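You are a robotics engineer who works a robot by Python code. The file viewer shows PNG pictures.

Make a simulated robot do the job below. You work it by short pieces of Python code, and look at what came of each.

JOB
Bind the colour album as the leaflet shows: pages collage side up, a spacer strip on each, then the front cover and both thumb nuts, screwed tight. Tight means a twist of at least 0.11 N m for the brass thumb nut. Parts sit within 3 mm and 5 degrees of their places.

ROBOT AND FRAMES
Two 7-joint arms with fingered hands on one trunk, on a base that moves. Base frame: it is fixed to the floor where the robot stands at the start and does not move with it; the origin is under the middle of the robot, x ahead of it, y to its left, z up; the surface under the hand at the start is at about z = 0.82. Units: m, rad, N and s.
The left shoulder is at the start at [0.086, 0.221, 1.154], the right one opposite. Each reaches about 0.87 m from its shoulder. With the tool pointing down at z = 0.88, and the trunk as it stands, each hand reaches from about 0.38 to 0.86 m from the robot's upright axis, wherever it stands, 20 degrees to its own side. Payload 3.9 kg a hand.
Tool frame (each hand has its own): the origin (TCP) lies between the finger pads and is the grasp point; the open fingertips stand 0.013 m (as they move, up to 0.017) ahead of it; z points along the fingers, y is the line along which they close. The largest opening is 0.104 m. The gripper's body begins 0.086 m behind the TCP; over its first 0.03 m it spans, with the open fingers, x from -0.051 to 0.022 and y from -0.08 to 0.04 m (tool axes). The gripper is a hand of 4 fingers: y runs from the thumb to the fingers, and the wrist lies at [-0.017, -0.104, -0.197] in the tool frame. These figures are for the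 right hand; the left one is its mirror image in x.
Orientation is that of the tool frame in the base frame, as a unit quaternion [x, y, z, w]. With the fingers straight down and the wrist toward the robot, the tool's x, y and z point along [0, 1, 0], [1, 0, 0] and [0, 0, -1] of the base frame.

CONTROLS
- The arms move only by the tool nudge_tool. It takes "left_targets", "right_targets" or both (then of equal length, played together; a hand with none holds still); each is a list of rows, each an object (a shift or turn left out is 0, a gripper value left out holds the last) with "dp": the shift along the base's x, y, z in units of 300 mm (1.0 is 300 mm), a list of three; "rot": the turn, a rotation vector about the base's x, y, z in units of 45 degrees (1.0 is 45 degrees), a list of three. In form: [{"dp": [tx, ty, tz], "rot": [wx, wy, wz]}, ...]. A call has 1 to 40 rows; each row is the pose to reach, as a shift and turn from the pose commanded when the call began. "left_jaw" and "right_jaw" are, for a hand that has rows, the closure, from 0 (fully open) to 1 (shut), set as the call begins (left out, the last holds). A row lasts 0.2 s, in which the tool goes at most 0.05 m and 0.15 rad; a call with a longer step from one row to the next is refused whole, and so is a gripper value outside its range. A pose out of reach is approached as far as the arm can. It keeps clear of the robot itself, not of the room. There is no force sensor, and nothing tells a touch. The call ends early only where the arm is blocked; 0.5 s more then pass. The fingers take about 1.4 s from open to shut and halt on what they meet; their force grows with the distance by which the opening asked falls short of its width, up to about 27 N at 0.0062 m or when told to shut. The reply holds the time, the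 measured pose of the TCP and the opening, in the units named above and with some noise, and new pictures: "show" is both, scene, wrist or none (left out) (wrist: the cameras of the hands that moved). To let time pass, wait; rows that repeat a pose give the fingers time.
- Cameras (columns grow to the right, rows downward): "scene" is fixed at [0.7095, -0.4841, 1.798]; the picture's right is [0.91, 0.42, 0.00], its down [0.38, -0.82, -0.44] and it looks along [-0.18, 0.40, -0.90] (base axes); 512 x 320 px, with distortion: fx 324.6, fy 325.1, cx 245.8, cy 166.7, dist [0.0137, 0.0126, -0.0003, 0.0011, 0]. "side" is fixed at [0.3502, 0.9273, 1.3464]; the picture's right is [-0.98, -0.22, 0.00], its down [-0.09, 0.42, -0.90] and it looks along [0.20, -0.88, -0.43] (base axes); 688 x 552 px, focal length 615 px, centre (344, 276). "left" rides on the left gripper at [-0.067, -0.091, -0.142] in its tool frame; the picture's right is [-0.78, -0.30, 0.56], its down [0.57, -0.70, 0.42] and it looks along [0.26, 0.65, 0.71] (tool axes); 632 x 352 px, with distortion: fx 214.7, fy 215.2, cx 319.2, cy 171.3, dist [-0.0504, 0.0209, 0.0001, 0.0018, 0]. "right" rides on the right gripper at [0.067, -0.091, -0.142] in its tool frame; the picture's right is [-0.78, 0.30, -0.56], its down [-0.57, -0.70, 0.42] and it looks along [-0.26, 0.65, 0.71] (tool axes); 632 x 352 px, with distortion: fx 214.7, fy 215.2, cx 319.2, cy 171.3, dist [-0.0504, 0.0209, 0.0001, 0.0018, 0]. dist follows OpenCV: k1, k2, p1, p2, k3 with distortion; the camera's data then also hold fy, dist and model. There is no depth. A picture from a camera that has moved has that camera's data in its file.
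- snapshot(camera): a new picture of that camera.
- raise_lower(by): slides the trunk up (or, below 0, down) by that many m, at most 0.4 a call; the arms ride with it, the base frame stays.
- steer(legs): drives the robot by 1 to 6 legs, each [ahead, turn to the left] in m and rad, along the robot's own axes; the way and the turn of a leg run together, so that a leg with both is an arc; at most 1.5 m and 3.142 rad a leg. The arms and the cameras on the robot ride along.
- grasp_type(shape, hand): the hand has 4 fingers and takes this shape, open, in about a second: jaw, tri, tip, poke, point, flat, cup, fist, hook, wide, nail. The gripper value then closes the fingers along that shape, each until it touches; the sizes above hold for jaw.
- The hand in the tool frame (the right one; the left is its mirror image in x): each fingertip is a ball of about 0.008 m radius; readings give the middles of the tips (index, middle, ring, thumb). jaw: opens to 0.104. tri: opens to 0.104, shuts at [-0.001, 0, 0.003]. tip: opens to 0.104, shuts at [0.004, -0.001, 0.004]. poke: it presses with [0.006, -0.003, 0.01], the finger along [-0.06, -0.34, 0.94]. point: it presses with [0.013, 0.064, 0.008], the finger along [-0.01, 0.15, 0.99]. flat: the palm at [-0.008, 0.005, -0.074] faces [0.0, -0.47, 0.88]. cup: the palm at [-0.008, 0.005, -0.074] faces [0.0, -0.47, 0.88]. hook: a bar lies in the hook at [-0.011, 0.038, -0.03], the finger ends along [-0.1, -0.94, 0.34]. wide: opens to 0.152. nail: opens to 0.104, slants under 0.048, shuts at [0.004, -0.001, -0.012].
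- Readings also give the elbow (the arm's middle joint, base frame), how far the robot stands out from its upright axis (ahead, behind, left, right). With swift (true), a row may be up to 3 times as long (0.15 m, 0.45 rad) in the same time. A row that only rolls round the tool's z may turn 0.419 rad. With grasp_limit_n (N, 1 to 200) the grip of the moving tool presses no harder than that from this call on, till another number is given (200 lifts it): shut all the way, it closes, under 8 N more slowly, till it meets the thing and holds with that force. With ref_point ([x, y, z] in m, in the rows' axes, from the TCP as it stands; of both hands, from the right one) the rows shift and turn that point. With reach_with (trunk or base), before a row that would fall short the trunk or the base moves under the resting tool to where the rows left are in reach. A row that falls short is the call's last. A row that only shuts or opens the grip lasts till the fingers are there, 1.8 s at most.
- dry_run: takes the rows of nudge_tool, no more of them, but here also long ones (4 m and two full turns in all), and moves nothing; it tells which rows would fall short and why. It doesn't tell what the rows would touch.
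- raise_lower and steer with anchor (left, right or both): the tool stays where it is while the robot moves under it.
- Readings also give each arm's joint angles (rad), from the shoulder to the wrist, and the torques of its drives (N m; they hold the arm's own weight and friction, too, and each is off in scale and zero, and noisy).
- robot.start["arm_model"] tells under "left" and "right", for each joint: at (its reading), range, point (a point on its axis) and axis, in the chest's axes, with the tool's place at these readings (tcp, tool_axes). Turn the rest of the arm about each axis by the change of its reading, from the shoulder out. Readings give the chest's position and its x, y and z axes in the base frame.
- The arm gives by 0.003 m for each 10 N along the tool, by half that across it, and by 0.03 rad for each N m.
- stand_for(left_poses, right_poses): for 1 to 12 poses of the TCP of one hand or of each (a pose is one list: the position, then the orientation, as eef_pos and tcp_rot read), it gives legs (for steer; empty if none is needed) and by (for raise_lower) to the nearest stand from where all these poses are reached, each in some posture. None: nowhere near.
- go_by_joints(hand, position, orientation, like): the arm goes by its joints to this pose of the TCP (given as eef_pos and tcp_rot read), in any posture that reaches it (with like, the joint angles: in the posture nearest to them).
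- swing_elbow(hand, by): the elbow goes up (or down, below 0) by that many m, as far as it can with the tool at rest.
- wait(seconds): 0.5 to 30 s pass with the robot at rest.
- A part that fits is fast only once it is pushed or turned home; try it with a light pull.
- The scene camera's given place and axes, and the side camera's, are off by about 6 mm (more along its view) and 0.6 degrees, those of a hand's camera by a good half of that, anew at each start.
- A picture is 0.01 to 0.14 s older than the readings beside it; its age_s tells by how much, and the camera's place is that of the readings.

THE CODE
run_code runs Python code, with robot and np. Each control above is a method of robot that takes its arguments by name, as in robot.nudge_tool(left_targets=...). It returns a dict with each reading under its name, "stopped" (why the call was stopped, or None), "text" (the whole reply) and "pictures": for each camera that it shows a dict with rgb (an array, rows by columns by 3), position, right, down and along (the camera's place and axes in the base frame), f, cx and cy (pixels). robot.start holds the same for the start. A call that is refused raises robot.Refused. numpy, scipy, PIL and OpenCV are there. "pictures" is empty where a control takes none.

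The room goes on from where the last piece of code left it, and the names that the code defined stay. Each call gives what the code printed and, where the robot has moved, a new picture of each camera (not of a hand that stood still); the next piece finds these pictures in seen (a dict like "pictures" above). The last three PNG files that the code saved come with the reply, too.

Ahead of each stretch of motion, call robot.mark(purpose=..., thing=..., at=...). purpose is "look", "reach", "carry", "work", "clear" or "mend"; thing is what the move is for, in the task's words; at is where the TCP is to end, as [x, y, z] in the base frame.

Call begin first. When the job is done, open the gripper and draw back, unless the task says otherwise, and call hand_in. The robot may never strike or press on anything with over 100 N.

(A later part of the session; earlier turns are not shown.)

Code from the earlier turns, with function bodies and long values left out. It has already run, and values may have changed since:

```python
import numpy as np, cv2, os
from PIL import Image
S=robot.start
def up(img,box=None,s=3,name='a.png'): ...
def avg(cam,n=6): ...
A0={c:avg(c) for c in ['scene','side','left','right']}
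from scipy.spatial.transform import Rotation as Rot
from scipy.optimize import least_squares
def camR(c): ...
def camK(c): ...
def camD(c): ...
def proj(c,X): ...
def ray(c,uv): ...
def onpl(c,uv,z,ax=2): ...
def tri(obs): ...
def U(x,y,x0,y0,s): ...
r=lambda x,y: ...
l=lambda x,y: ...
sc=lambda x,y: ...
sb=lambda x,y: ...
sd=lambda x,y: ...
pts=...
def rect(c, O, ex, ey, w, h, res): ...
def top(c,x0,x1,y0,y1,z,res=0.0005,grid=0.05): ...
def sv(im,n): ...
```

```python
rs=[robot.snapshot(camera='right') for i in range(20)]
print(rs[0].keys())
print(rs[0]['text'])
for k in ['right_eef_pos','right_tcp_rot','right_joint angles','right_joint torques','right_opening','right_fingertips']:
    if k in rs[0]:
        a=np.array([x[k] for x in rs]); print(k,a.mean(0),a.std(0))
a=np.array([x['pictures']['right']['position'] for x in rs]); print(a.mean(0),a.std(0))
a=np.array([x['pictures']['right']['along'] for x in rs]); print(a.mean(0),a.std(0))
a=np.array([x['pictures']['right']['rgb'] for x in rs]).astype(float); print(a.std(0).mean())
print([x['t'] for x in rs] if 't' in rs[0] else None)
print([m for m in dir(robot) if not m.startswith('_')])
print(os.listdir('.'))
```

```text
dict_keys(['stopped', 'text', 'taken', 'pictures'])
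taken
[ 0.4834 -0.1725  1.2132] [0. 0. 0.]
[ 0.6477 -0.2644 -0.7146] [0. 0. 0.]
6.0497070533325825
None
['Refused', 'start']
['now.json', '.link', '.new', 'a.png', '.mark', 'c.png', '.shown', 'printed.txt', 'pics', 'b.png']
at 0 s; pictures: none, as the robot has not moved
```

```python
AM=S['arm_model']; CH=np.array(S['chest position'])
def fk(h,q,ch=None):
    m=AM[h]; ch=CH if ch is None else ch
    R=np.eye(3); t=np.zeros(3); P=[]
    for i in range(7):
        p=np.array(m['point'][i]); a=np.array(m['axis'][i]); a=a/np.linalg.norm(a)
        P.append(R@p+t+ch)
        Ri=Rot.from_rotvec(a*(q[i]-m['at'][i])).as_matrix()
        t=R@(p-Ri@p)+t; R=R@Ri
    return R@np.array(m['tcp'])+t+ch, R@np.array(m['tool_axes']).T, np.array(P)
def ik(h,p,Rt,q0,ch=None,w=0.01):
    rg=np.array(AM[h]['range']); q0=np.clip(q0,rg[:,0]+1e-3,rg[:,1]-1e-3)
    def f(q):
        pp,RR,_=fk(h,q,ch); return np.r_[(pp-p)*10,Rot.from_matrix(RR@Rt.T).as_rotvec()*2,w*(q-q0)]
    s=least_squares(f,q0,bounds=(rg[:,0],rg[:,1])); return s.x,np.linalg.norm(s.fun[:6])
TH=np.radians(-5.3)
Uu=np.array([np.cos(TH),np.sin(TH),0]); Vv=np.array([-np.sin(TH),np.cos(TH),0]); Zz=np.array([0,0,1.])
def Rzy(z,y):
    z=np.array(z,float); z/=np.linalg.norm(z); y=np.array(y,float); y=y-z*(y@z); y/=np.linalg.norm(y); return np.array([np.cross(y,z),y,z]).T
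def Rax(a,deg): return Rot.from_rotvec(np.array(a,float)/np.linalg.norm(a)*np.radians(deg)).as_matrix()
def Rpick(phi): f=np.radians(phi); return Rzy(np.cos(f)*Vv-np.sin(f)*Zz,Uu)
def Rplace(phi,al): return Rax(Uu,-al)@Rax(Vv,90)@Rpick(phi)
def path_ik(h,poses,q,n=8,ch=None):
    out=[]
    for (p0,R0),(p1,R1) in zip(poses[:-1],poses[1:]):
        rv=Rot.from_matrix(R1@R0.T).as_rotvec(); em=0
        for s in np.linspace(0,1,n+1)[1:]:
            q,e=ik(h,p0+(p1-p0)*s,Rot.from_rotvec(rv*s).as_matrix()@R0,q,ch); em=max(em,e)
        P=fk(h,q,ch)[2]
        print(np.round(q,2),'err %.3f'%em,'elbow',P[3].round(3),'wrist',P[5].round(3))
    return q
A=np.array
qR=A(S['right_joint angles']); pR=A(S['right_eef_pos']); RR=Rot.from_quat(S['right_tcp_rot']).as_matrix()
for phi in [20,35,45]:
    print('phi',phi)
    path_ik('right',[(pR,RR),(A([0.472,0.0,0.925]),Rpick(phi)),(A([0.46,-0.15,1.05]),Rpick(phi)),(A([0.465,-0.275,0.89]),Rplace(phi,12)),(A([0.5,-0.3,1.0]),Rax(Uu,-60)@Rplace(phi,0)),(A([0.6,-0.2,0.9]),Rzy(-Zz,-Vv)),(A([0.44,-0.13,0.88]),Rzy(-Zz,-Vv)),(A([0.632,-0.01,0.925]),Rpick(phi)),(A([0.41,0.01,0.925]),Rpick(phi))],qR)
```

```text
phi 20
[-0.04  0.69 -0.63  2.32  0.35 -0.52  1.54] err 0.000 elbow [ 0.082 -0.394  0.913] wrist [ 0.35  -0.18   0.976]
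[-0.63  1.64  0.26  2.49  0.77  0.02  1.95] err 0.000 elbow [ 0.046 -0.511  1.173] wrist [ 0.338 -0.33   1.101]
[-0.96  2.57 -0.11  1.94  0.76  0.85  3.  ] err 0.980 elbow [ 0.219 -0.411  1.299] wrist [ 0.393 -0.455  0.996]
[-0.89  2.57  0.82  1.64  2.28 -1.52  1.95] err 1.380 elbow [ 0.224 -0.387  1.322] wrist [ 0.551 -0.31   1.217]
[-1.15  2.57  1.04  2.01  1.51 -1.27  2.73] err 0.990 elbow [ 0.244 -0.395  1.286] wrist [ 0.491 -0.19   1.138]
[-1.15  2.57  1.14  2.34  1.64 -1.39  3.  ] err 0.937 elbow [ 0.244 -0.394  1.288] wrist [ 0.394 -0.121  1.121]
[-1.15  2.57  0.85  1.94  0.27 -0.11  3.  ] err 1.208 elbow [ 0.244 -0.399  1.282] wrist [ 0.472 -0.188  1.123]
[-1.15  2.39  0.8   2.48  0.01 -0.44  3.  ] err 1.119 elbow [ 0.207 -0.435  1.275] wrist [ 0.31  -0.153  1.1  ]
phi 35
[ 0.15  0.83 -0.73  2.38  0.26 -0.78  1.68] err 0.000 elbow [ 0.134 -0.42   0.943] wrist [ 0.352 -0.16   1.024]
[ 1.45  2.06 -1.84  2.44 -0.31  0.1   2.97] err 0.005 elbow [ 0.064 -0.496  1.245] wrist [ 0.34  -0.31   1.149]
[-1.08  2.57 -0.01  1.73  0.5   1.02  3.  ] err 1.165 elbow [ 0.229 -0.414  1.282] wrist [ 0.43  -0.471  1.001]
[-1.15  2.57  1.11  1.51  2.19 -1.76  1.83] err 1.956 elbow [ 0.244 -0.394  1.288] wrist [ 0.577 -0.31   1.208]
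[-1.15  2.57  1.04  2.01  1.51 -1.27  2.73] err 0.990 elbow [ 0.244 -0.395  1.286] wrist [ 0.491 -0.19   1.138]
[-1.15  2.57  1.14  2.34  1.64 -1.39  3.  ] err 0.937 elbow [ 0.244 -0.394  1.288] wrist [ 0.394 -0.121  1.121]
[-1.15  2.57  0.84  1.95  0.13 -0.17  3.  ] err 0.955 elbow [ 0.244 -0.399  1.281] wrist [ 0.463 -0.185  1.115]
[-1.15  2.5   0.79  2.46 -0.01 -0.56  3.  ] err 0.828 elbow [ 0.23  -0.415  1.279] wrist [ 0.304 -0.134  1.087]
phi 45
[ 0.32  0.89 -0.82  2.41  0.27 -0.97  1.73] err 0.000 elbow [ 0.175 -0.429  0.968] wrist [ 0.354 -0.141  1.052]
[ 0.34 -0.12  0.19  2.51  0.52 -2.01  0.68] err 0.096 elbow [ 0.194 -0.186  0.885] wrist [ 0.355 -0.293  1.177]
[ 0.6   1.03 -0.47  1.46  1.9  -2.01  1.47] err 0.000 elbow [ 0.23  -0.448  1.043] wrist [ 0.58  -0.412  1.023]
[ 1.71  1.17 -1.72  1.47  2.09 -2.01  1.8 ] err 0.000 elbow [ 0.299 -0.401  1.252] wrist [ 0.628 -0.297  1.183]
[ 1.73  0.8  -1.87  1.62  1.59 -1.67  2.74] err 0.000 elbow [ 0.355 -0.316  1.235] wrist [ 0.593 -0.094  1.096]
[ 2.41  0.37 -2.38  2.1   2.23 -1.05  3.  ] err 0.000 elbow [ 0.294 -0.153  1.373] wrist [ 0.433 -0.024  1.076]
[ 1.55  1.06 -1.96  1.8   0.01 -0.26  2.84] err 0.109 elbow [ 0.318 -0.394  1.205] wrist [ 0.514 -0.151  1.052]
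[ 1.65  1.24 -2.23  2.51 -0.28 -0.8   3.  ] err 0.004 elbow [ 0.28  -0.428  1.229] wrist [ 0.292 -0.131  1.052]
at 0 s; pictures: none, as the robot has not moved
```

```python
def rodr(a,t):
    K=np.array([[0,-a[2],a[1]],[a[2],0,-a[0]],[-a[1],a[0],0]]); return np.eye(3)+np.sin(t)*K+(1-np.cos(t))*K@K
MM={h:dict(p=A(AM[h]['point']),a=A(AM[h]['axis'])/np.linalg.norm(AM[h]['axis'],axis=1)[:,None],at=A(AM[h]['at']),tcp=A(AM[h]['tcp']),R=A(AM[h]['tool_axes']).T,rg=A(AM[h]['range'])) for h in AM}
def fkj(h,q,ch):
    m=MM[h]; R=np.eye(3); t=np.zeros(3); P=np.zeros((7,3)); Ax=np.zeros((7,3))
    for i in range(7):
        P[i]=R@m['p'][i]+t+ch; Ax[i]=R@m['a'][i]
        Ri=rodr(m['a'][i],q[i]-m['at'][i]); t=R@(m['p'][i]-Ri@m['p'][i])+t; R=R@Ri
    p=R@m['tcp']+t+ch
    J=np.r_[np.cross(Ax,p-P).T,Ax.T]
    return p,R@m['R'],P,J
def ik2(h,p,Rt,q,ch,it=60,null=0.3):
    rg=MM[h]['rg']; mid=rg.mean(1); half=(rg[:,1]-rg[:,0])/2; q=np.array(q,float)
    W=np.diag([3,3,3,1,1,1.])
    for k in range(it):
        pp,R_,P,J=fkj(h,q,ch); e=W@np.r_[p-pp,Rot.from_matrix(Rt@R_.T).as_rotvec()]; J=W@J
        Jp=J.T@np.linalg.inv(J@J.T+1e-4*np.eye(6))
        s=(q-mid)/half; g=-(s**7)/half*(null if k<it-6 else 0)
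        dq=Jp@e+(np.eye(7)-Jp@J)@g
        n=np.abs(dq).max(); 
        if n>0.3: dq*=0.3/n
        q=np.clip(q+dq,rg[:,0],rg[:,1])
    pp,R_,P,J=fkj(h,q,ch); e=W@np.r_[p-pp,Rot.from_matrix(Rt@R_.T).as_rotvec()]
    return q,np.linalg.norm(e),np.minimum(q-rg[:,0],rg[:,1]-q).min(),P
rng=np.random.default_rng(0)
def allik(h,p,Rt,ch,n=14):
    rg=MM[h]['rg']; out=[]
    for i in range(n):
        q,e,m,P=ik2(h,A(p),Rt,rg[:,0]+rng.random(7)*(rg[:,1]-rg[:,0]),ch,it=70)
        if e<0.003 and all(np.abs(q-o[0]).max()>0.7 for o in out): out.append((q,m,P[3]))
    return sorted(out,key=lambda o:-o[1])
import time; t0=time.time()
for dz in [0,0.12,0.24]:
    ch=CH+[0,0,dz]; print('dz',dz)
    for nm,p,Rt in [('pickblue',[0.41,0.01,0.925],Rpick(30)),('pickgreen',[0.632,-0.01,0.925],Rpick(30)),('place30',[0.465,-0.275,0.89],Rplace(30,12)),('place10',[0.465,-0.275,0.89],Rplace(10,12)),('sp+v',[0.44,-0.13,0.87],Rzy(-Zz,Vv)),('sp-v',[0.44,-0.13,0.87],Rzy(-Zz,-Vv))]:
        for q,m,e in allik('right',p,Rt,ch)[:2]: print('  ',nm,q.round(2),'m %.2f'%m,e.round(2))
print(time.time()-t0)
```

```text
dz 0
   pickblue [-0.25  0.43 -0.25  2.34 -2.37  0.86 -2.3 ] m 0.17 [ 0.02 -0.34  0.88]
   pickblue [ 1.59  1.24 -2.3   2.38 -0.79 -0.75 -2.76] m 0.13 [ 0.28 -0.43  1.22]
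   pickgreen [ 0.71  0.9  -0.82  1.56 -1.75  0.37 -2.2 ] m 0.80 [ 0.26 -0.41  1.02]
   pickgreen [ 0.81  0.99 -1.16  1.83  0.34 -0.28  2.13] m 0.68 [ 0.27 -0.42  1.05]
   place30 [ 1.2   1.46 -1.48  1.6   2.45 -1.41  1.36] m 0.42 [ 0.22 -0.48  1.19]
   place30 [ 0.56  1.3  -0.61  1.63  2.12 -1.65  1.56] m 0.36 [ 0.19 -0.48  1.09]
   place10 [ 1.13  1.66 -1.74  1.64 -0.53  1.09 -1.98] m 0.83 [ 0.17 -0.5   1.2 ]
   place10 [ 0.21  1.45 -0.34  1.87  2.13 -1.32  1.77] m 0.65 [ 0.13 -0.51  1.11]
   sp+v [ 0.52  1.18 -0.67  1.89 -1.4   1.1   2.22] m 0.62 [ 0.2  -0.47  1.06]
   sp+v [ 1.44  1.44 -1.84  1.96 -0.83  0.62  1.92] m 0.55 [ 0.24 -0.46  1.21]
   sp-v [ 1.79  0.77 -1.92  1.77 -1.48  1.64 -0.24] m 0.37 [ 0.36 -0.3   1.25]
dz 0.12
   pickblue [-0.06  0.84 -0.95  2.13 -0.42 -0.34  2.15] m 0.39 [ 0.07 -0.42  1.05]
   pickblue [ 1.17  1.04 -2.13  2.05 -1.   -0.79 -2.71] m 0.29 [ 0.29 -0.42  1.23]
   pickgreen [ 1.09  0.88 -1.54  1.34 -2.06 -0.13 -1.55] m 0.80 [ 0.32 -0.38  1.2 ]
   pickgreen [ 0.61  0.77 -1.12  1.5  -0.04 -0.09  2.26] m 0.74 [ 0.25 -0.39  1.1 ]
   place30 [ 0.83  1.19 -1.45  1.08 -0.77  1.39 -2.22] m 0.61 [ 0.24 -0.46  1.2 ]
   place30 [ 0.52  1.1  -0.72  1.41  1.94 -1.56  1.4 ] m 0.45 [ 0.21 -0.46  1.16]
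   place10 [ 0.66  1.39 -1.36  1.39 -0.66  1.04 -2.05] m 0.95 [ 0.18 -0.49  1.23]
   place10 [ 0.12  1.07 -0.32  1.68  1.78 -1.38  1.68] m 0.63 [ 0.13 -0.47  1.13]
   sp+v [ 0.68  1.22 -1.14  2.1   1.51 -0.73 -0.65] m 0.41 [ 0.22 -0.47  1.2 ]
   sp+v [ 1.67  1.08 -2.48  1.98  0.4   0.22  0.74] m 0.09 [ 0.31 -0.4   1.34]
   sp-v [ 1.47  0.63 -1.86  1.58 -1.72  1.59 -0.2 ] m 0.41 [ 0.37 -0.29  1.27]
dz 0.24
   pickblue [-0.21  0.52 -0.81  1.68 -0.67 -0.    2.13] m 0.84 [ 0.03 -0.35  1.13]
   pickblue [-0.38  0.26 -0.58  1.91  0.68 -0.38  0.51] m 0.60 [-0.02 -0.28  1.12]
   pickgreen [ 0.93  0.64 -1.6   1.28  1.92  0.29  0.63] m 0.94 [ 0.31 -0.34  1.25]
   pickgreen [ 1.07  0.56 -1.86  0.88 -1.94 -0.43 -1.51] m 0.71 [ 0.33 -0.31  1.27]
   place30 [ 0.79  0.82 -1.69  0.56 -0.57  1.38 -2.48] m 0.52 [ 0.27 -0.39  1.25]
   place30 [ 0.56  0.79 -0.8   0.93  1.78 -1.51  1.14] m 0.50 [ 0.24 -0.4   1.22]
   place10 [ 0.5   1.08 -1.03  1.29  2.12 -1.05  1.34] m 0.75 [ 0.2  -0.45  1.26]
   place10 [ 0.72  1.09 -1.7   1.03 -0.37  0.96 -2.35] m 0.65 [ 0.23 -0.45  1.28]
   sp+v [ 0.46  0.9  -1.06  1.39 -1.37  0.74  1.75] m 1.12 [ 0.2  -0.42  1.22]
   sp+v [ 0.44  0.93 -1.05  1.78  1.38 -0.74 -0.86] m 0.73 [ 0.2  -0.43  1.22]
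   sp-v [ 1.28  0.42 -1.97  1.25 -1.79  1.42 -0.24] m 0.58 [ 0.36 -0.25  1.31]
   sp-v [ 0.09 -0.16 -0.51  1.3  -0.62 -1.84  2.18] m 0.17 [ 0.12 -0.16  1.11]
12.030863523483276
at 0 s; pictures: none, as the robot has not moved
```

```python
def handcam(h,p,R):
    c=dict(A0[h]); sx=1 if h=='right' else -1
    c['position']=p+R@HC[h][0]; M=HC[h][1]@R.T
    c['right'],c['down'],c['along']=M; return c
HC={}
for h in ['left','right']:
    p=A(S[h+'_eef_pos']); R=Rot.from_quat(S[h+'_tcp_rot']).as_matrix(); c=S['pictures'][h]
    HC[h]=(R.T@(c['position']-p),camR(c)@R); print(h,HC[h])
cu=A([np.cos(np.radians(-3.4)),np.sin(np.radians(-3.4)),0]); cv_=np.cross(Zz,cu)
covTL=A([0.521,-0.199,0.952])
def covgrasp(s,tilt,d=0.02):
    t=np.radians(tilt); return covTL-s*cv_-d*Zz, Rzy(-np.cos(t)*Zz-np.sin(t)*cv_,cu)
ch=CH+[0,0,0.17]
for s,tilt in [(0.06,30),(0.087,30),(0.087,20),(0.05,15)]:
    p,R=covgrasp(s,tilt); 
    for q,m,e in allik('left',p,R,ch,8)[:3]: print(s,tilt,q.round(2),m.round(2),e.round(2))
pg,Rg=covgrasp(0.07,25)
cpts=A([(covTL-a*cv_-b*Zz-pg)@Rg for a in np.linspace(0,0.174,5) for b in np.linspace(0,0.126,4)])
hp=A([[x,y,z] for x in (-0.025,0.05) for y,z in [(0.02,0.01),(-0.02,0.01),(0.045,-0.05),(0.045,-0.09),(-0.08,-0.1),(-0.02,-0.17),(-0.06,-0.23),(-0.15,-0.2)]]+[[-0.085,-0.091,-0.142],[-0.067,-0.11,-0.16]])
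allp=np.r_[cpts,hp]
posts=A([[0.476,-0.132,0.873],[0.406,-0.1255,0.873]])
def sdbox(P,lo,hi):
    d=np.maximum(A(lo)-P,P-A(hi)); return np.linalg.norm(np.maximum(d,0),axis=1)+np.minimum(d.max(1),0)
boxes=[([0.39,-0.06,0.8],[0.68,0.18,1.02]),([0.25,-0.6,0.8],[0.8,-0.03,1.2]),([0.34,-1,0.7],[1,1,0.83]),([0.74,0.04,0.8],[1,0.5,1.05]),([-0.2,-0.2,0.5],[0.17,0.2,1.5]),([0.9,-1,0.5],[1.2,1,2])]
res=[]
for i in range(150000):
    cp=A([rng.uniform(0.25,0.65),rng.uniform(-0.02,0.2),rng.uniform(0.95,1.22)])
    D=np.linalg.norm(posts.mean(0)-cp)
    if D>0.36: continue
    dw=(posts.mean(0)-cp)/D
    if dw[2]>-0.55: continue
    uu,vv=rng.uniform(-1.0,1.1),rng.uniform(-0.6,0.5)
    if uu<0.3 and vv>-0.4: continue
    dt=A([uu,vv,1])@HC['left'][1]; dt/=np.linalg.norm(dt)
    hit=HC['left'][0]+dt*(0.091/dt[1]) 
    if np.linalg.norm(cpts-hit,axis=1).min()<0.05: continue
    ax=np.cross(dt,dw); R=rodr(dw,rng.uniform(-np.pi,np.pi))@rodr(ax/np.linalg.norm(ax),np.arccos(dt@dw))
    p=cp-R@HC['left'][0]; P=p+allp@R.T
    cl=min(sdbox(P,*b).min() for b in boxes)
    if cl>0.015: res.append((D/ (1+uu*uu+vv*vv)**0.6,D,cl,uu,vv,p,R,cp))
res.sort(key=lambda r:r[0]); print(len(res)); n=0
for r_ in res[:300]:
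    q,e,m,P=ik2('left',r_[5],r_[6],A(S['left_joint angles']),ch)
    if e<0.003 and m>0.2:
        print('D %.2f cl %.3f uv %.2f %.2f'%r_[1:5],'cam',r_[7].round(2),'tcp',r_[5].round(2),'y',r_[6][:,1].round(2),'z',r_[6][:,2].round(2),q.round(1),'rot %.0f'%np.degrees(Rot.from_matrix(r_[6]@Rg.T).magnitude())); n+=1
        if n>20: break
```

```text
left (array([-0.0672, -0.091 , -0.1427]), array([[-0.7766, -0.2954,  0.5565],
       [ 0.5713, -0.7026,  0.4243],
       [ 0.2656,  0.6474,  0.7144]]))
right (array([ 0.0678, -0.0894, -0.1423]), array([[-0.7756,  0.2982, -0.5564],
       [-0.5736, -0.7008,  0.424 ],
       [-0.2635,  0.648 ,  0.7146]]))
0.06 30 [ 0.86  0.08 -1.36  1.32  0.15 -0.9   1.84] 0.48 [0.3  0.18 1.13]
0.06 30 [ 1.49  0.1  -1.72  1.16 -2.41  0.65 -1.08] 0.45 [0.37 0.14 1.28]
0.087 30 [ 1.28  0.04 -1.46  1.07 -2.53  0.74 -1.33] 0.33 [0.35 0.14 1.23]
0.087 30 [ 0.7  -0.12 -1.16  1.18  0.01 -0.91  1.62] 0.28 [0.26 0.14 1.1 ]
0.087 30 [ 1.94 -0.23 -2.51  1.24  0.37 -0.36 -2.85] 0.06 [0.32 0.04 1.36]
0.087 20 [ 1.55 -0.09 -1.73  0.92 -2.17  0.75 -1.33] 0.32 [0.35 0.09 1.29]
0.05 15 [ 0.99  0.   -1.41  1.27  0.29 -1.13  1.72] 0.4 [0.31 0.16 1.16]
0.05 15 [ 1.58 -0.   -1.76  1.04 -2.16  0.82 -1.35] 0.4 [0.36 0.11 1.3 ]
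1
at 0 s; pictures: none, as the robot has not moved
```

```python
from scipy.optimize import minimize
boxes=[([0.39,-0.06,0.8],[0.68,0.18,1.01]),([0.25,-0.6,0.8],[0.8,-0.03,1.15]),([0.34,-1,0.7],[1,1,0.83]),([0.76,0.04,0.8],[1,0.5,1.05]),([-0.2,-0.2,0.5],[0.17,0.2,1.5]),([0.9,-1,0.5],[1.2,1,2])]
hocc=A([[x,y,z] for x in (-0.012,0.011,0.035) for y,z in [(0.008,0.004),(0.02,-0.02),(0.03,-0.05),(0.03,-0.09),(0.0,-0.11),(-0.03,-0.14),(-0.06,-0.17),(-0.01,0),(-0.03,-0.04),(-0.05,-0.08)]])
def search(s,tilt,n=25):
    pg,Rg=covgrasp(s,tilt)
    cpts=A([(covTL-a*cv_-b*Zz-pg)@Rg for a in np.linspace(0,0.174,8) for b in np.linspace(0,0.126,6)])
    allp=np.r_[cpts,hp]; occ=np.r_[cpts,hocc]-HC['left'][0]; od=np.linalg.norm(occ,axis=1); occ=occ/od[:,None]
    rg=MM['left']['rg']
    def ev(q):
        p,R,P,J=fkj('left',q,ch); cp=p+R@HC['left'][0]
        W=p+allp@R.T; W=np.r_[W,P[3:6]-[0,0,0.05]]
        cl=min(sdbox(W,*b).min() for b in boxes)
        d=(posts-cp)@R; D=np.linalg.norm(d,axis=1); d=d/D[:,None]
        ang=(np.arccos(np.clip(occ@d.T,-1,1))-(0.02/od)[:,None]).min()
        c=d@HC['left'][1].T; zz=np.maximum(c[:,2],0.05); uu=c[:,0]/zz; vv=c[:,1]/zz
        m=np.minimum(q-rg[:,0],rg[:,1]-q).min()
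        el=(cp[2]-0.873)/D.mean()
        cost=D.mean()*c[:,2].mean()**0.7+20*max(0,0.02-cl)+3*max(0,0.1-ang)+3*max(0,np.abs(uu).max()-1.2)+3*max(0,np.abs(vv).max()-0.66)+max(0,0.3-m)+max(0,0.5-el)+0.015*Rot.from_matrix(R@Rg.T).magnitude()
        return cost,D.mean(),cl,ang,uu.mean(),vv.mean(),p,R,cp
    out=[]
    for i in range(n):
        Q=rg[:,0]+0.3+rng.random((60,7))*(rg[:,1]-rg[:,0]-0.6); q0=min(Q,key=lambda q:ev(q)[0])
        o=minimize(lambda q:ev(q)[0],q0,method='Nelder-Mead',options=dict(maxfev=1200,adaptive=True)); out.append((ev(o.x),o.x))
    out.sort(key=lambda o:o[0][0])
    for e,q in out[:5]: print('c %.3f D %.2f cl %.3f ang %.2f uv %.2f %.2f'%e[:6],'cam',e[8].round(2),'tcp',e[6].round(2),'y',e[7][:,1].round(2),'z',e[7][:,2].round(2),q.round(1),'rot %.0f'%np.degrees(Rot.from_matrix(e[7]@Rg.T).magnitude()))
    return out
t0=time.time(); o1=search(0.07,25); print(time.time()-t0)
```

```text
code9:19: RuntimeWarning: invalid value encountered in scalar power
  cost=D.mean()*c[:,2].mean()**0.7+20*max(0,0.02-cl)+3*max(0,0.1-ang)+3*max(0,np.abs(uu).max()-1.2)+3*max(0,np.abs(vv).max()-0.66)+max(0,0.3-m)+max(0,0.5-el)+0.015*Rot.from_matrix(R@Rg.T).magnitude()
c 0.446 D 0.53 cl 0.020 ang 0.10 uv -0.78 -0.63 cam [ 0.61 -0.19  1.37] tcp [ 0.66 -0.28  1.22] y [-0.1   0.41 -0.91] z [ 0.76 -0.56 -0.34] [ 1.8 -0.  -1.5  1.   1.3 -1.1 -2.5] rot 126
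c 0.350 D 0.44 cl 0.020 ang 0.24 uv 1.11 -0.52 cam [0.49 0.22 1.14] tcp [0.6  0.07 1.15] y [-0.32 -0.84  0.43] z [ 0.61 -0.53 -0.59] [ 0.4  0.7 -0.3  1.6 -1.2  1.   1.2] rot 111
c nan D 0.92 cl 0.000 ang 1.63 uv 15.29 3.31 cam [-0.25  0.17  1.4 ] tcp [-0.4   0.08  1.45] y [-0.9   0.42 -0.11] z [-0.41 -0.91 -0.1 ] [ 1.6  2.1  1.   2.  -1.3 -0.5 -2.3] rot 162
c nan D 0.67 cl 0.000 ang 1.16 uv 19.47 -1.16 cam [-0.01  0.35  0.97] tcp [-0.14  0.32  0.85] y [-0.1   0.61 -0.78] z [-0.39 -0.75 -0.54] [ 0.3  1.7 -2.2  2.  -2.3  0.1 -1.1] rot 98
c nan D 0.96 cl 0.165 ang 1.42 uv -0.95 -3.35 cam [0.43 0.19 1.78] tcp [0.43 0.24 1.95] y [0.84 0.34 0.43] z [-0.55  0.51  0.66] [ 2.   0.   0.7  0.9 -2.5 -0.7 -1. ] rot 169
24.03592824935913
at 0 s; pictures: none, as the robot has not moved
```

```python
def search2(s,tilt,N=120000,Dmax=0.42):
    pg,Rg=covgrasp(s,tilt)
    cpts=A([(covTL-a*cv_-b*Zz-pg)@Rg for a in np.linspace(0,0.174,6) for b in np.linspace(0,0.126,4)])
    allp=np.r_[cpts,hp]; occ=np.r_[cpts,hocc]-HC['left'][0]; od=np.linalg.norm(occ,axis=1); occ=occ/od[:,None]
    cp=rng.uniform([0.25,-0.03,1.0],[0.68,0.2,1.27],(N,3)); dw=posts.mean(0)-cp; D=np.linalg.norm(dw,axis=1); dw/=D[:,None]
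    uu=rng.uniform(-1.1,1.15,N); vv=rng.uniform(-0.62,0.6,N); dt=np.c_[uu,vv,np.ones(N)]@HC['left'][1]; dt/=np.linalg.norm(dt,axis=1)[:,None]
    ang=(np.arccos(np.clip(dt@occ.T,-1,1))-(0.02/od)).min(1)
    ok=(D<Dmax)&(dw[:,2]<-0.55)&(ang>0.2)
    cp,dw,D,uu,vv,dt=[a[ok] for a in (cp,dw,D,uu,vv,dt)]
    res=[]
    for k in range(12):
        ax=np.cross(dt,dw); ax/=np.linalg.norm(ax,axis=1)[:,None]
        R=(Rot.from_rotvec(dw*rng.uniform(-np.pi,np.pi,len(dw))[:,None])*Rot.from_rotvec(ax*np.arccos((dt*dw).sum(1))[:,None])).as_matrix()
        p=cp-R@HC['left'][0]; P=p[:,None]+np.einsum('nij,kj->nki',R,allp)
        cl=np.min([sdbox(P.reshape(-1,3),*b).reshape(len(p),-1).min(1) for b in boxes],0)
        for i in np.where(cl>0.012)[0]:
            pr=A([1,1]); 
            res.append((D[i]/(1+uu[i]**2+vv[i]**2)**0.6,D[i],cl[i],uu[i],vv[i],p[i],R[i],cp[i]))
    res.sort(key=lambda r:r[0]); print(len(res)); out=[]
    for r_ in res[:500]:
        w=r_[5]+r_[6]@A([0.017,-0.104,-0.197])
        if np.linalg.norm(w-(ch+[0.086,0.221,0.007]))>0.62: continue
        q,e,m,P=ik2('left',r_[5],r_[6],A([0.86,0.3,-1.0,1.5,0.5,-0.9,1.0]),ch)
        if e<0.003 and m>0.2:
            out.append(r_); print(len(out)-1,'c %.2f D %.2f cl %.3f uv %.2f %.2f'%r_[:5],'cam',r_[7].round(2),'tcp',r_[5].round(2),'y',r_[6][:,1].round(2),'z',r_[6][:,2].round(2),q.round(1),'rot %.0f'%np.degrees(Rot.from_matrix(r_[6]@Rg.T).magnitude()))
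            if len(out)>11: break
    return out
o1=search2(0.07,25); o2=search2(0.1,15)
```

```text
1519
0 c 0.21 D 0.36 cl 0.013 uv 1.12 -0.54 cam [0.47 0.01 1.21] tcp [0.4  0.1  1.07] y [ 0.62  0.4  -0.68] z [-0.73 -0.03 -0.68] [ 1.5  1.  -1.5  2.1  1.8 -1.6  1.7] rot 62
1 c 0.21 D 0.36 cl 0.013 uv 1.09 -0.57 cam [ 0.57 -0.02  1.2 ] tcp [0.45 0.07 1.1 ] y [ 0.3   0.53 -0.8 ] z [-0.92 -0.06 -0.39] [ 1.8  0.7 -1.8  1.5  2.3 -1.7  1.4] rot 84
2 c 0.21 D 0.38 cl 0.024 uv 1.15 -0.61 cam [0.55 0.1  1.16] tcp [0.39 0.12 1.08] y [-0.07  0.4  -0.91] z [-0.85 -0.5  -0.16] [ 1.3  1.1 -1.4  1.8  2.3 -1.7  1.7] rot 96
3 c 0.21 D 0.38 cl 0.018 uv 1.10 -0.62 cam [ 0.51 -0.01  1.23] tcp [0.45 0.1  1.1 ] y [ 0.61  0.31 -0.73] z [-0.79  0.14 -0.6 ] [ 1.7  0.9 -1.7  1.8  1.9 -1.6  1.3] rot 66
4 c 0.22 D 0.38 cl 0.026 uv 1.13 -0.58 cam [0.56 0.11 1.15] tcp [0.39 0.11 1.08] y [-0.18  0.41 -0.89] z [-0.81 -0.57 -0.1 ] [ 1.2  1.1 -1.3  1.7  2.4 -1.7  1.8] rot 102
5 c 0.22 D 0.38 cl 0.019 uv 1.10 -0.61 cam [ 0.41 -0.03  1.24] tcp [0.35 0.08 1.1 ] y [ 0.64  0.5  -0.58] z [-0.67 -0.   -0.75] [ 1.8  1.  -1.6  2.3  1.9 -1.6  2. ] rot 62
6 c 0.22 D 0.38 cl 0.015 uv 1.09 -0.56 cam [0.57 0.04 1.19] tcp [0.45 0.12 1.08] y [ 0.32  0.37 -0.87] z [-0.92 -0.12 -0.38] [ 1.6  0.8 -1.7  1.6  2.1 -1.7  1.3] rot 78
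7 c 0.22 D 0.38 cl 0.029 uv 1.09 -0.56 cam [0.57 0.04 1.19] tcp [0.44 0.1  1.09] y [ 0.19  0.46 -0.87] z [-0.92 -0.23 -0.32] [ 1.6  0.9 -1.6  1.6  2.3 -1.7  1.5] rot 85
8 c 0.22 D 0.39 cl 0.016 uv 1.15 -0.48 cam [0.57 0.11 1.15] tcp [0.4  0.12 1.07] y [-0.13  0.43 -0.89] z [-0.82 -0.55 -0.15] [ 1.3  1.1 -1.4  1.7  2.3 -1.7  1.7] rot 100
9 c 0.22 D 0.39 cl 0.015 uv 1.07 -0.59 cam [0.56 0.13 1.14] tcp [0.39 0.12 1.07] y [-0.22  0.33 -0.92] z [-0.79 -0.61 -0.04] [ 1.1  1.1 -1.2  1.7  2.3 -1.7  1.7] rot 104
10 c 0.22 D 0.37 cl 0.018 uv 0.99 -0.61 cam [0.48 0.06 1.19] tcp [0.36 0.1  1.06] y [ 0.32  0.38 -0.87] z [-0.81 -0.36 -0.46] [ 1.1  1.2 -1.2  2.2  1.9 -1.6  1.8] rot 74
11 c 0.22 D 0.37 cl 0.012 uv 0.99 -0.61 cam [0.48 0.06 1.19] tcp [0.37 0.11 1.05] y [ 0.42  0.33 -0.85] z [-0.81 -0.28 -0.51] [ 1.2  1.2 -1.2  2.1  1.8 -1.6  1.6] rot 69
3208
0 c 0.18 D 0.33 cl 0.018 uv 1.13 -0.60 cam [ 0.51 -0.03  1.18] tcp [0.39 0.06 1.07] y [ 0.32  0.59 -0.75] z [-0.86 -0.15 -0.48] [ 1.6  0.8 -1.6  1.8  2.1 -1.6  1.8] rot 78
1 c 0.19 D 0.34 cl 0.019 uv 1.14 -0.49 cam [0.58 0.   1.15] tcp [0.43 0.06 1.08] y [ 0.01  0.6  -0.8 ] z [-0.92 -0.32 -0.25] [ 1.6  0.7 -1.7  1.5  2.4 -1.8  1.7] rot 94
2 c 0.19 D 0.34 cl 0.012 uv 1.12 -0.60 cam [ 0.57 -0.02  1.17] tcp [0.43 0.07 1.09] y [ 0.17  0.55 -0.82] z [-0.94 -0.15 -0.3 ] [ 1.7  0.7 -1.7  1.5  2.3 -1.8  1.5] rot 86
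3 c 0.20 D 0.35 cl 0.027 uv 1.09 -0.58 cam [ 0.42 -0.02  1.21] tcp [0.33 0.06 1.07] y [ 0.46  0.59 -0.66] z [-0.7  -0.22 -0.68] [ 1.5  1.  -1.5  2.3  1.9 -1.5  2.2] rot 67
4 c 0.21 D 0.34 cl 0.020 uv 1.00 -0.53 cam [ 0.47 -0.03  1.19] tcp [0.37 0.05 1.07] y [ 0.44  0.55 -0.71] z [-0.77 -0.17 -0.61] [ 1.5  0.9 -1.5  2.1  1.9 -1.6  2. ] rot 68
5 c 0.21 D 0.35 cl 0.014 uv 1.13 -0.41 cam [0.51 0.01 1.19] tcp [0.38 0.07 1.07] y [ 0.26  0.6  -0.76] z [-0.79 -0.32 -0.53] [ 1.5  1.  -1.5  2.   2.  -1.6  2. ] rot 78
6 c 0.21 D 0.35 cl 0.013 uv 1.09 -0.52 cam [0.53 0.   1.19] tcp [0.39 0.06 1.09] y [ 0.12  0.62 -0.78] z [-0.85 -0.34 -0.4 ] [ 1.6  0.9 -1.5  1.8  2.2 -1.7  1.9] rot 87
7 c 0.21 D 0.35 cl 0.021 uv 1.09 -0.52 cam [0.53 0.   1.19] tcp [0.42 0.08 1.07] y [ 0.35  0.49 -0.8 ] z [-0.87 -0.15 -0.48] [ 1.6  0.9 -1.6  1.8  2.1 -1.6  1.6] rot 74
8 c 0.21 D 0.35 cl 0.014 uv 1.09 -0.48 cam [ 0.5  -0.02  1.2 ] tcp [0.42 0.08 1.07] y [ 0.56  0.44 -0.7 ] z [-0.78 -0.01 -0.63] [ 1.6  0.9 -1.6  1.9  1.9 -1.6  1.6] rot 63
9 c 0.21 D 0.37 cl 0.022 uv 1.15 -0.55 cam [ 0.44 -0.01  1.22] tcp [0.4  0.1  1.08] y [ 0.74  0.37 -0.57] z [-0.63  0.09 -0.77] [ 1.6  1.  -1.6  2.2  1.7 -1.6  1.7] rot 51
10 c 0.21 D 0.37 cl 0.028 uv 1.15 -0.55 cam [ 0.44 -0.01  1.22] tcp [0.38 0.09 1.08] y [ 0.68  0.44 -0.59] z [-0.66  0.02 -0.75] [ 1.6  1.  -1.6  2.2  1.8 -1.6  1.8] rot 55
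11 c 0.21 D 0.37 cl 0.027 uv 1.11 -0.57 cam [0.51 0.03 1.2 ] tcp [0.39 0.1  1.08] y [ 0.32  0.48 -0.82] z [-0.84 -0.25 -0.48] [ 1.5  1.  -1.5  2.   2.  -1.6  1.7] rot 74
at 0 s; pictures: none, as the robot has not moved
```

```python
CMD={h:(A(S[h+'_eef_pos']),Rot.from_quat(S[h+'_tcp_rot']).as_matrix()) for h in ['left','right']}
LAST=S; LOG=[]
def meas(h,r=None):
    r=r or LAST; return A(r[h+'_eef_pos']),Rot.from_quat(r[h+'_tcp_rot']).as_matrix()
def mkpath(start,wps,w=2.0):
    # wps: (p,R[,vp[,vr]]) ; vp m per row, vr rad per row
    ts=[0]; Ps=[start[0]]; Rs=[start[1]]
    for wp in wps:
        p,R=A(wp[0],float),wp[1]; vp=wp[2] if len(wp)>2 else 0.044; vr=wp[3] if len(wp)>3 else 0.135
        T=max(np.linalg.norm(p-Ps[-1])/vp,Rot.from_matrix(R@Rs[-1].T).magnitude()/vr,1e-3)
        ts.append(ts[-1]+T); Ps.append(p); Rs.append(R)
    return ts,Ps,Rs
def sample(path,n=None,w=2.0):
    from scipy.spatial.transform import Slerp
    ts,Ps,Rs=path; ts=A(ts); Ps=A(Ps); sl=Slerp(ts,Rot.from_matrix(A(Rs)))
    n0=int(np.ceil(ts[-1]+w-1e-6)); n=max(n or n0,1); k=ts[-1]/max(n-w,1e-6); out=[]
    for i in range(1,n+1):
        tt=np.clip((i-np.linspace(0,w,9))*k,0,ts[-1]) if i<n else A([ts[-1]])
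        out.append((A([np.interp(tt,ts,Ps[:,j]).mean() for j in range(3)]),sl(tt).mean().as_matrix()))
    return out
def torows(start,poses):
    return [dict(dp=[float(x) for x in (p-start[0])/0.3],rot=[float(x) for x in Rot.from_matrix(R@start[1].T).as_rotvec()/(np.pi/4)]) for p,R in poses]
def plan(w=2.0,start=None,**hw):
    st=start or CMD
    paths={h:mkpath(st[h],wps) for h,wps in hw.items() if wps is not None}
    n=max(int(np.ceil(p[0][-1]+w-1e-6)) for p in paths.values())
    return {h:sample(p,n,w) for h,p in paths.items()}
def status(r,hands):
    for h in hands:
        p,R=meas(h,r)
        print(h,'t=%.1f'%r['t'],'p',p,'err mm',((p-CMD[h][0])*1e3).round(1),'mrad',(Rot.from_matrix(R@CMD[h][1].T).as_rotvec()*1e3).round(0),'open',r[h+'_opening'],'q',A(r[h+'_joint angles']).round(2),'chz',r['chest position'][2],'STOP: '+str(r['stopped']) if r['stopped'] else '')
def play(pl,ljaw=None,rjaw=None,quiet=False,**kw):
    global LAST
    n=len(next(iter(pl.values()))); 
    nch=int(np.ceil(n/40)); edges=np.linspace(0,n,nch+1).astype(int)
    for a,b in zip(edges[:-1],edges[1:]):
        args=dict(kw)
        for h,ps in pl.items(): args[h+'_targets']=torows(CMD[h],ps[a:b])
        if ljaw is not None and a==0: args['left_jaw']=float(ljaw)
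        if rjaw is not None and a==0: args['right_jaw']=float(rjaw)
        r=robot.nudge_tool(**args); LAST=r; LOG.append(r)
        if r['stopped']:
            print('STOPPED',r['text']); 
            for h in pl: CMD[h]=meas(h,r)
            raise RuntimeError('stopped')
        for h,ps in pl.items(): CMD[h]=ps[b-1]
    if not quiet: status(r,pl.keys())
    return r
def go(left=None,right=None,w=2.0,**kw): return play(plan(w=w,left=left,right=right),**kw)
def dry(left=None,right=None,w=1.0):
    args={}; pl=plan(w=w,left=left,right=right)
    for h,ps in pl.items():
        idx=np.unique(np.linspace(0,len(ps)-1,min(40,len(ps))).round().astype(int)); args[h+'_targets']=torows(CMD[h],[ps[i] for i in idx])
    r=robot.dry_run(**args); print(r['text']); return r
def jaw(op): return float(np.clip(1-op/0.104,0,1))
def mark(purpose,thing,at): robot.mark(purpose=purpose,thing=thing,at=[float(x) for x in at])
pg,Rg=covgrasp(0.087,20)
mark('reach','front cover',pg)
r=robot.raise_lower(by=0.16,anchor='left'); LAST=r; print(r['text'])
CMD['right']=(CMD['right'][0]+[0,0,0.16],CMD['right'][1]); status(r,['left','right'])
```

```text
t: 2.8
left_eef_pos: [0.5784, 0.136, 1.0536]
left_tcp_rot: [0.707, 0.707, -0.001, 0.0]
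left_opening: 0.1034
left_shape: jaw
left_fingertips: [[-0.0122, 0.0589, 0.0029], [0.0111, 0.0603, 0.0042], [0.0349, 0.0592, -0.0007], [-0.0001, -0.06, 0.001]]
left_joint angles: [0.586, 0.789, -0.714, 2.059, 0.468, -1.485, 1.009]
left_joint torques: [13.84, 5.11, 7.72, 6.16, -1.24, 0.19, 0.51]
left_elbow: [0.2464, 0.3974, 1.1465]
right_eef_pos: [0.5725, -0.2404, 1.2289]
right_tcp_rot: [0.708, 0.707, 0.0, 0.0]
right_opening: 0.1036
right_shape: jaw
right_fingertips: [[0.0116, 0.0589, 0.004], [-0.0103, 0.0604, 0.0042], [-0.035, 0.0603, -0.0002], [0.0002, -0.0594, 0.0008]]
right_joint angles: [0.885, 1.375, -0.572, 2.162, 1.166, -1.426, 0.956]
right_joint torques: [15.48, 6.7, 7.16, -0.41, -1.22, 0.4, -0.03]
right_elbow: [0.2201, -0.479, 1.3112]
trunk travel left (down, up): [-0.76, 0.18]
robot x, y, heading: [-0.0008, -0.0005, -0.001]
stands out: [0.656, 0.235, 0.473, 0.551]
chest position: [0.0012, -0.0004, 1.3087]
chest axes: [[1.0, 0.0, 0.0], [0.0, 1.0, 0.0], [0.0, 0.0, 1.0]]
left t=2.8 p [0.5784 0.136  1.0536] err mm [-1.5  0.7  0.3] mrad [-1.  1.  0.] open 0.1034 q [ 0.59  0.79 -0.71  2.06  0.47 -1.48  1.01] chz 1.3087 
right t=2.8 p [ 0.5725 -0.2404  1.2289] err mm [-0.2  0.  -2. ] mrad [0. 0. 0.] open 0.1036 q [ 0.88  1.38 -0.57  2.16  1.17 -1.43  0.96] chz 1.3087
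at 3 s; pictures: scene, right, side
```

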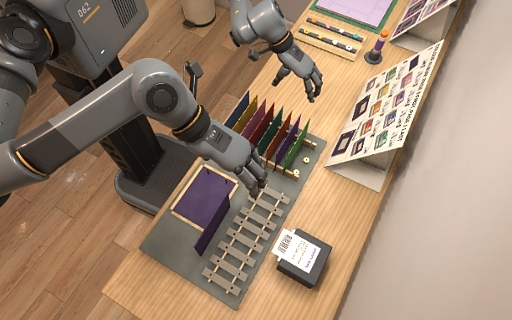

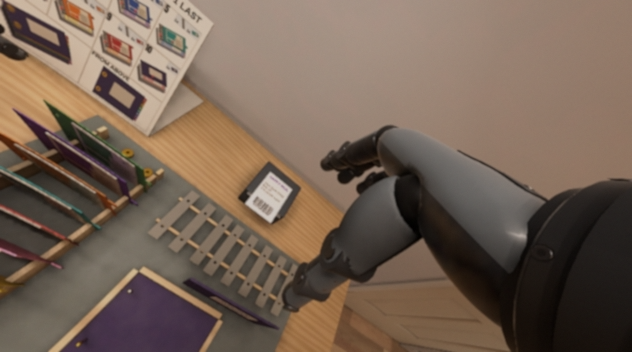

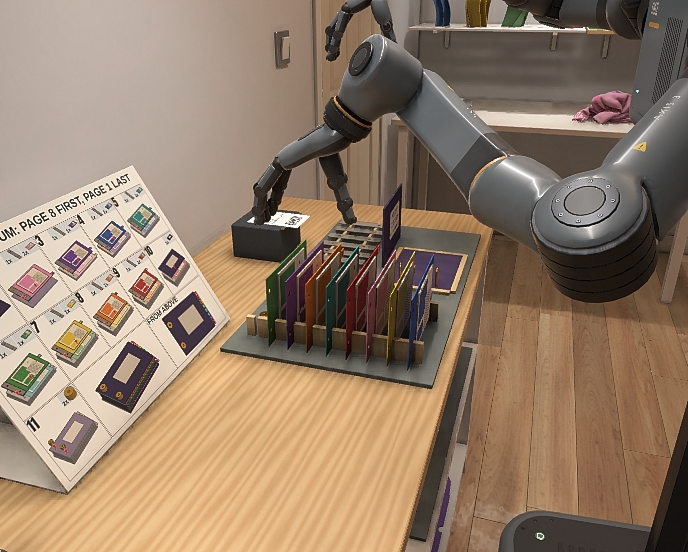

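```python
V={'0'+k:v for k,v in A0.items()}
def grab(tag,cams=('scene','side','left','right'),n=6):
    for c in cams:
        q=avg(c,n); q['cam']=c
        if c in ('left','right'): q['tool']=meas(c); q['tips']=A(LAST[c+'_fingertips'])
        V[tag+c]=q
for k in A0: 
    V['0'+k]['cam']=k
    if k in('left','right'): V['0'+k]['tool']=meas(k,S); V['0'+k]['tips']=A(S[k+'_fingertips'])
grab('1')
up(V['1side']['rgb'],(375,230,475,310),12,'a.png')
up(V['1scene']['rgb'],(160,155,250,260),11,'b.png')
ch=A(LAST['chest position'])
zt=Rg[:,2]
dry(left=[(A([0.53,-0.12,1.04]),Rg),(pg-zt*0.06,Rg),(pg,Rg)])
print(V['1right']['position'],V['1left']['position'])
```

```text
every row is in reach
left fingertips at the last pose, as now bent (base frame): [[0.573, -0.302, 0.934], [0.575, -0.281, 0.925], [0.577, -0.257, 0.921], [0.455, -0.283, 0.932]]
[ 0.4832 -0.1732  1.3726] [0.4885 0.0684 1.1951]
at 3 s; pictures: scene, side, a.png, b.png
```

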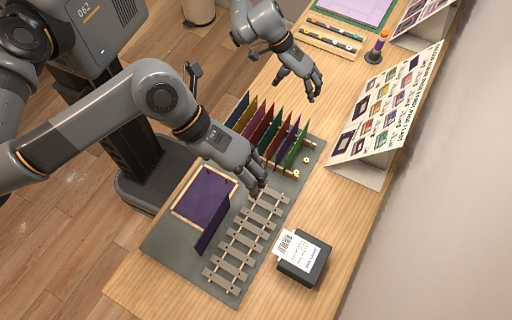

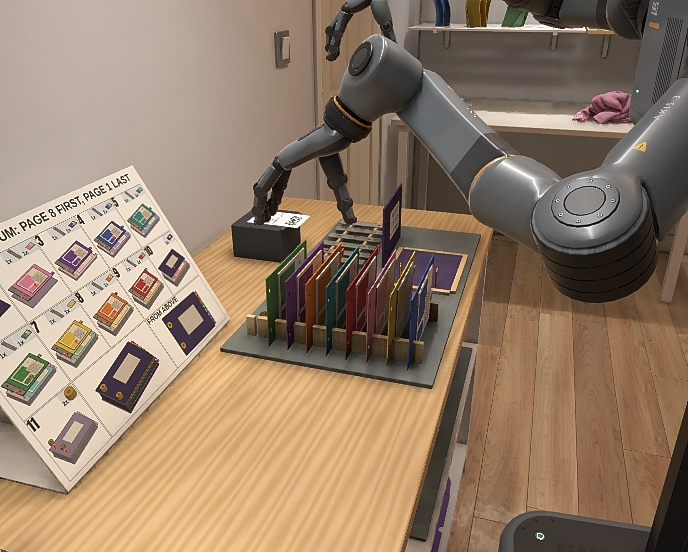

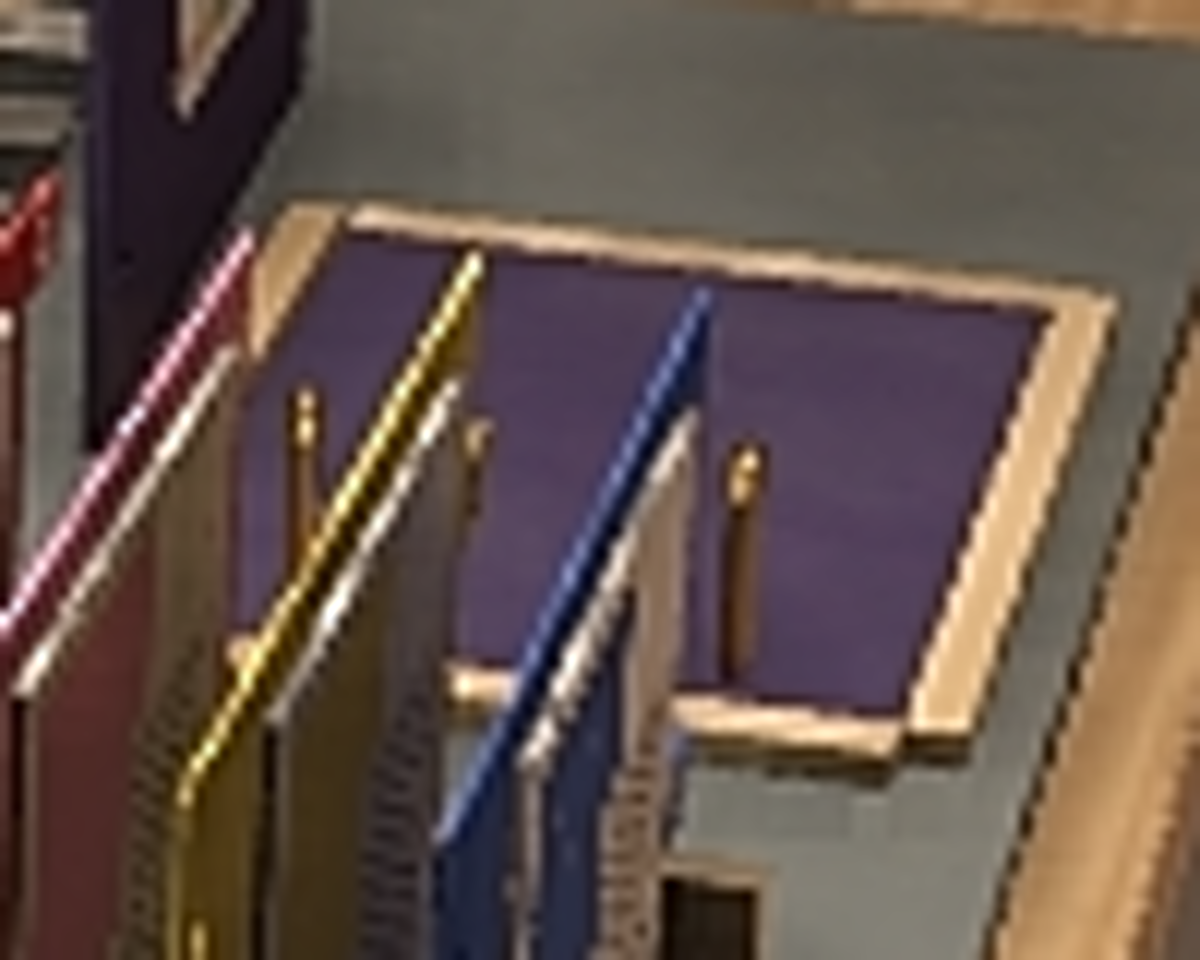

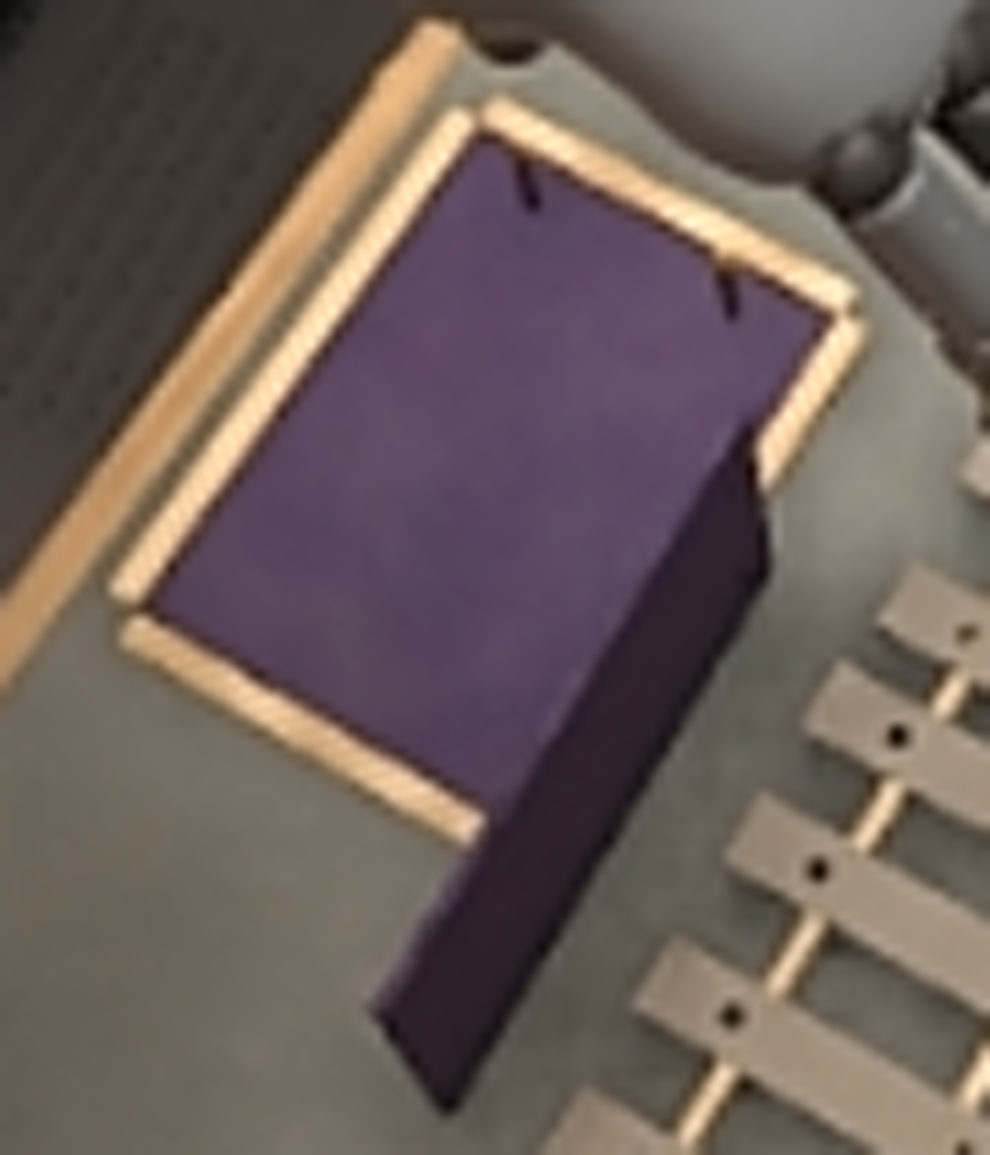

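```python
mark('reach','front cover',pg)
go(left=[(A([0.53,-0.12,1.02]),Rg),(pg-zt*0.055,Rg)],ljaw=jaw(0.045),w=3)
grab('2',('left','side','scene'))
up(V['2left']['rgb'],None,2.5,'a.png')
up(V['2side']['rgb'],(330,90,480,300),5,'b.png')
print(LAST['left_fingertips'])
```

```text
left t=5.9 p [ 0.5166 -0.2656  0.9853] err mm [-0.4  1.5  1.6] mrad [2. 2. 4.] open 0.0448 q [ 0.92 -0.03 -1.22  1.36  0.23 -1.22  1.62] chz 1.3075 
[[-0.0102, 0.0294, 0.0042], [0.0106, 0.0299, 0.0038], [0.032, 0.0311, 0.0001], [-0.0001, -0.0311, 0.0028]]
at 6 s; pictures: scene, left, side, a.png, b.png
```

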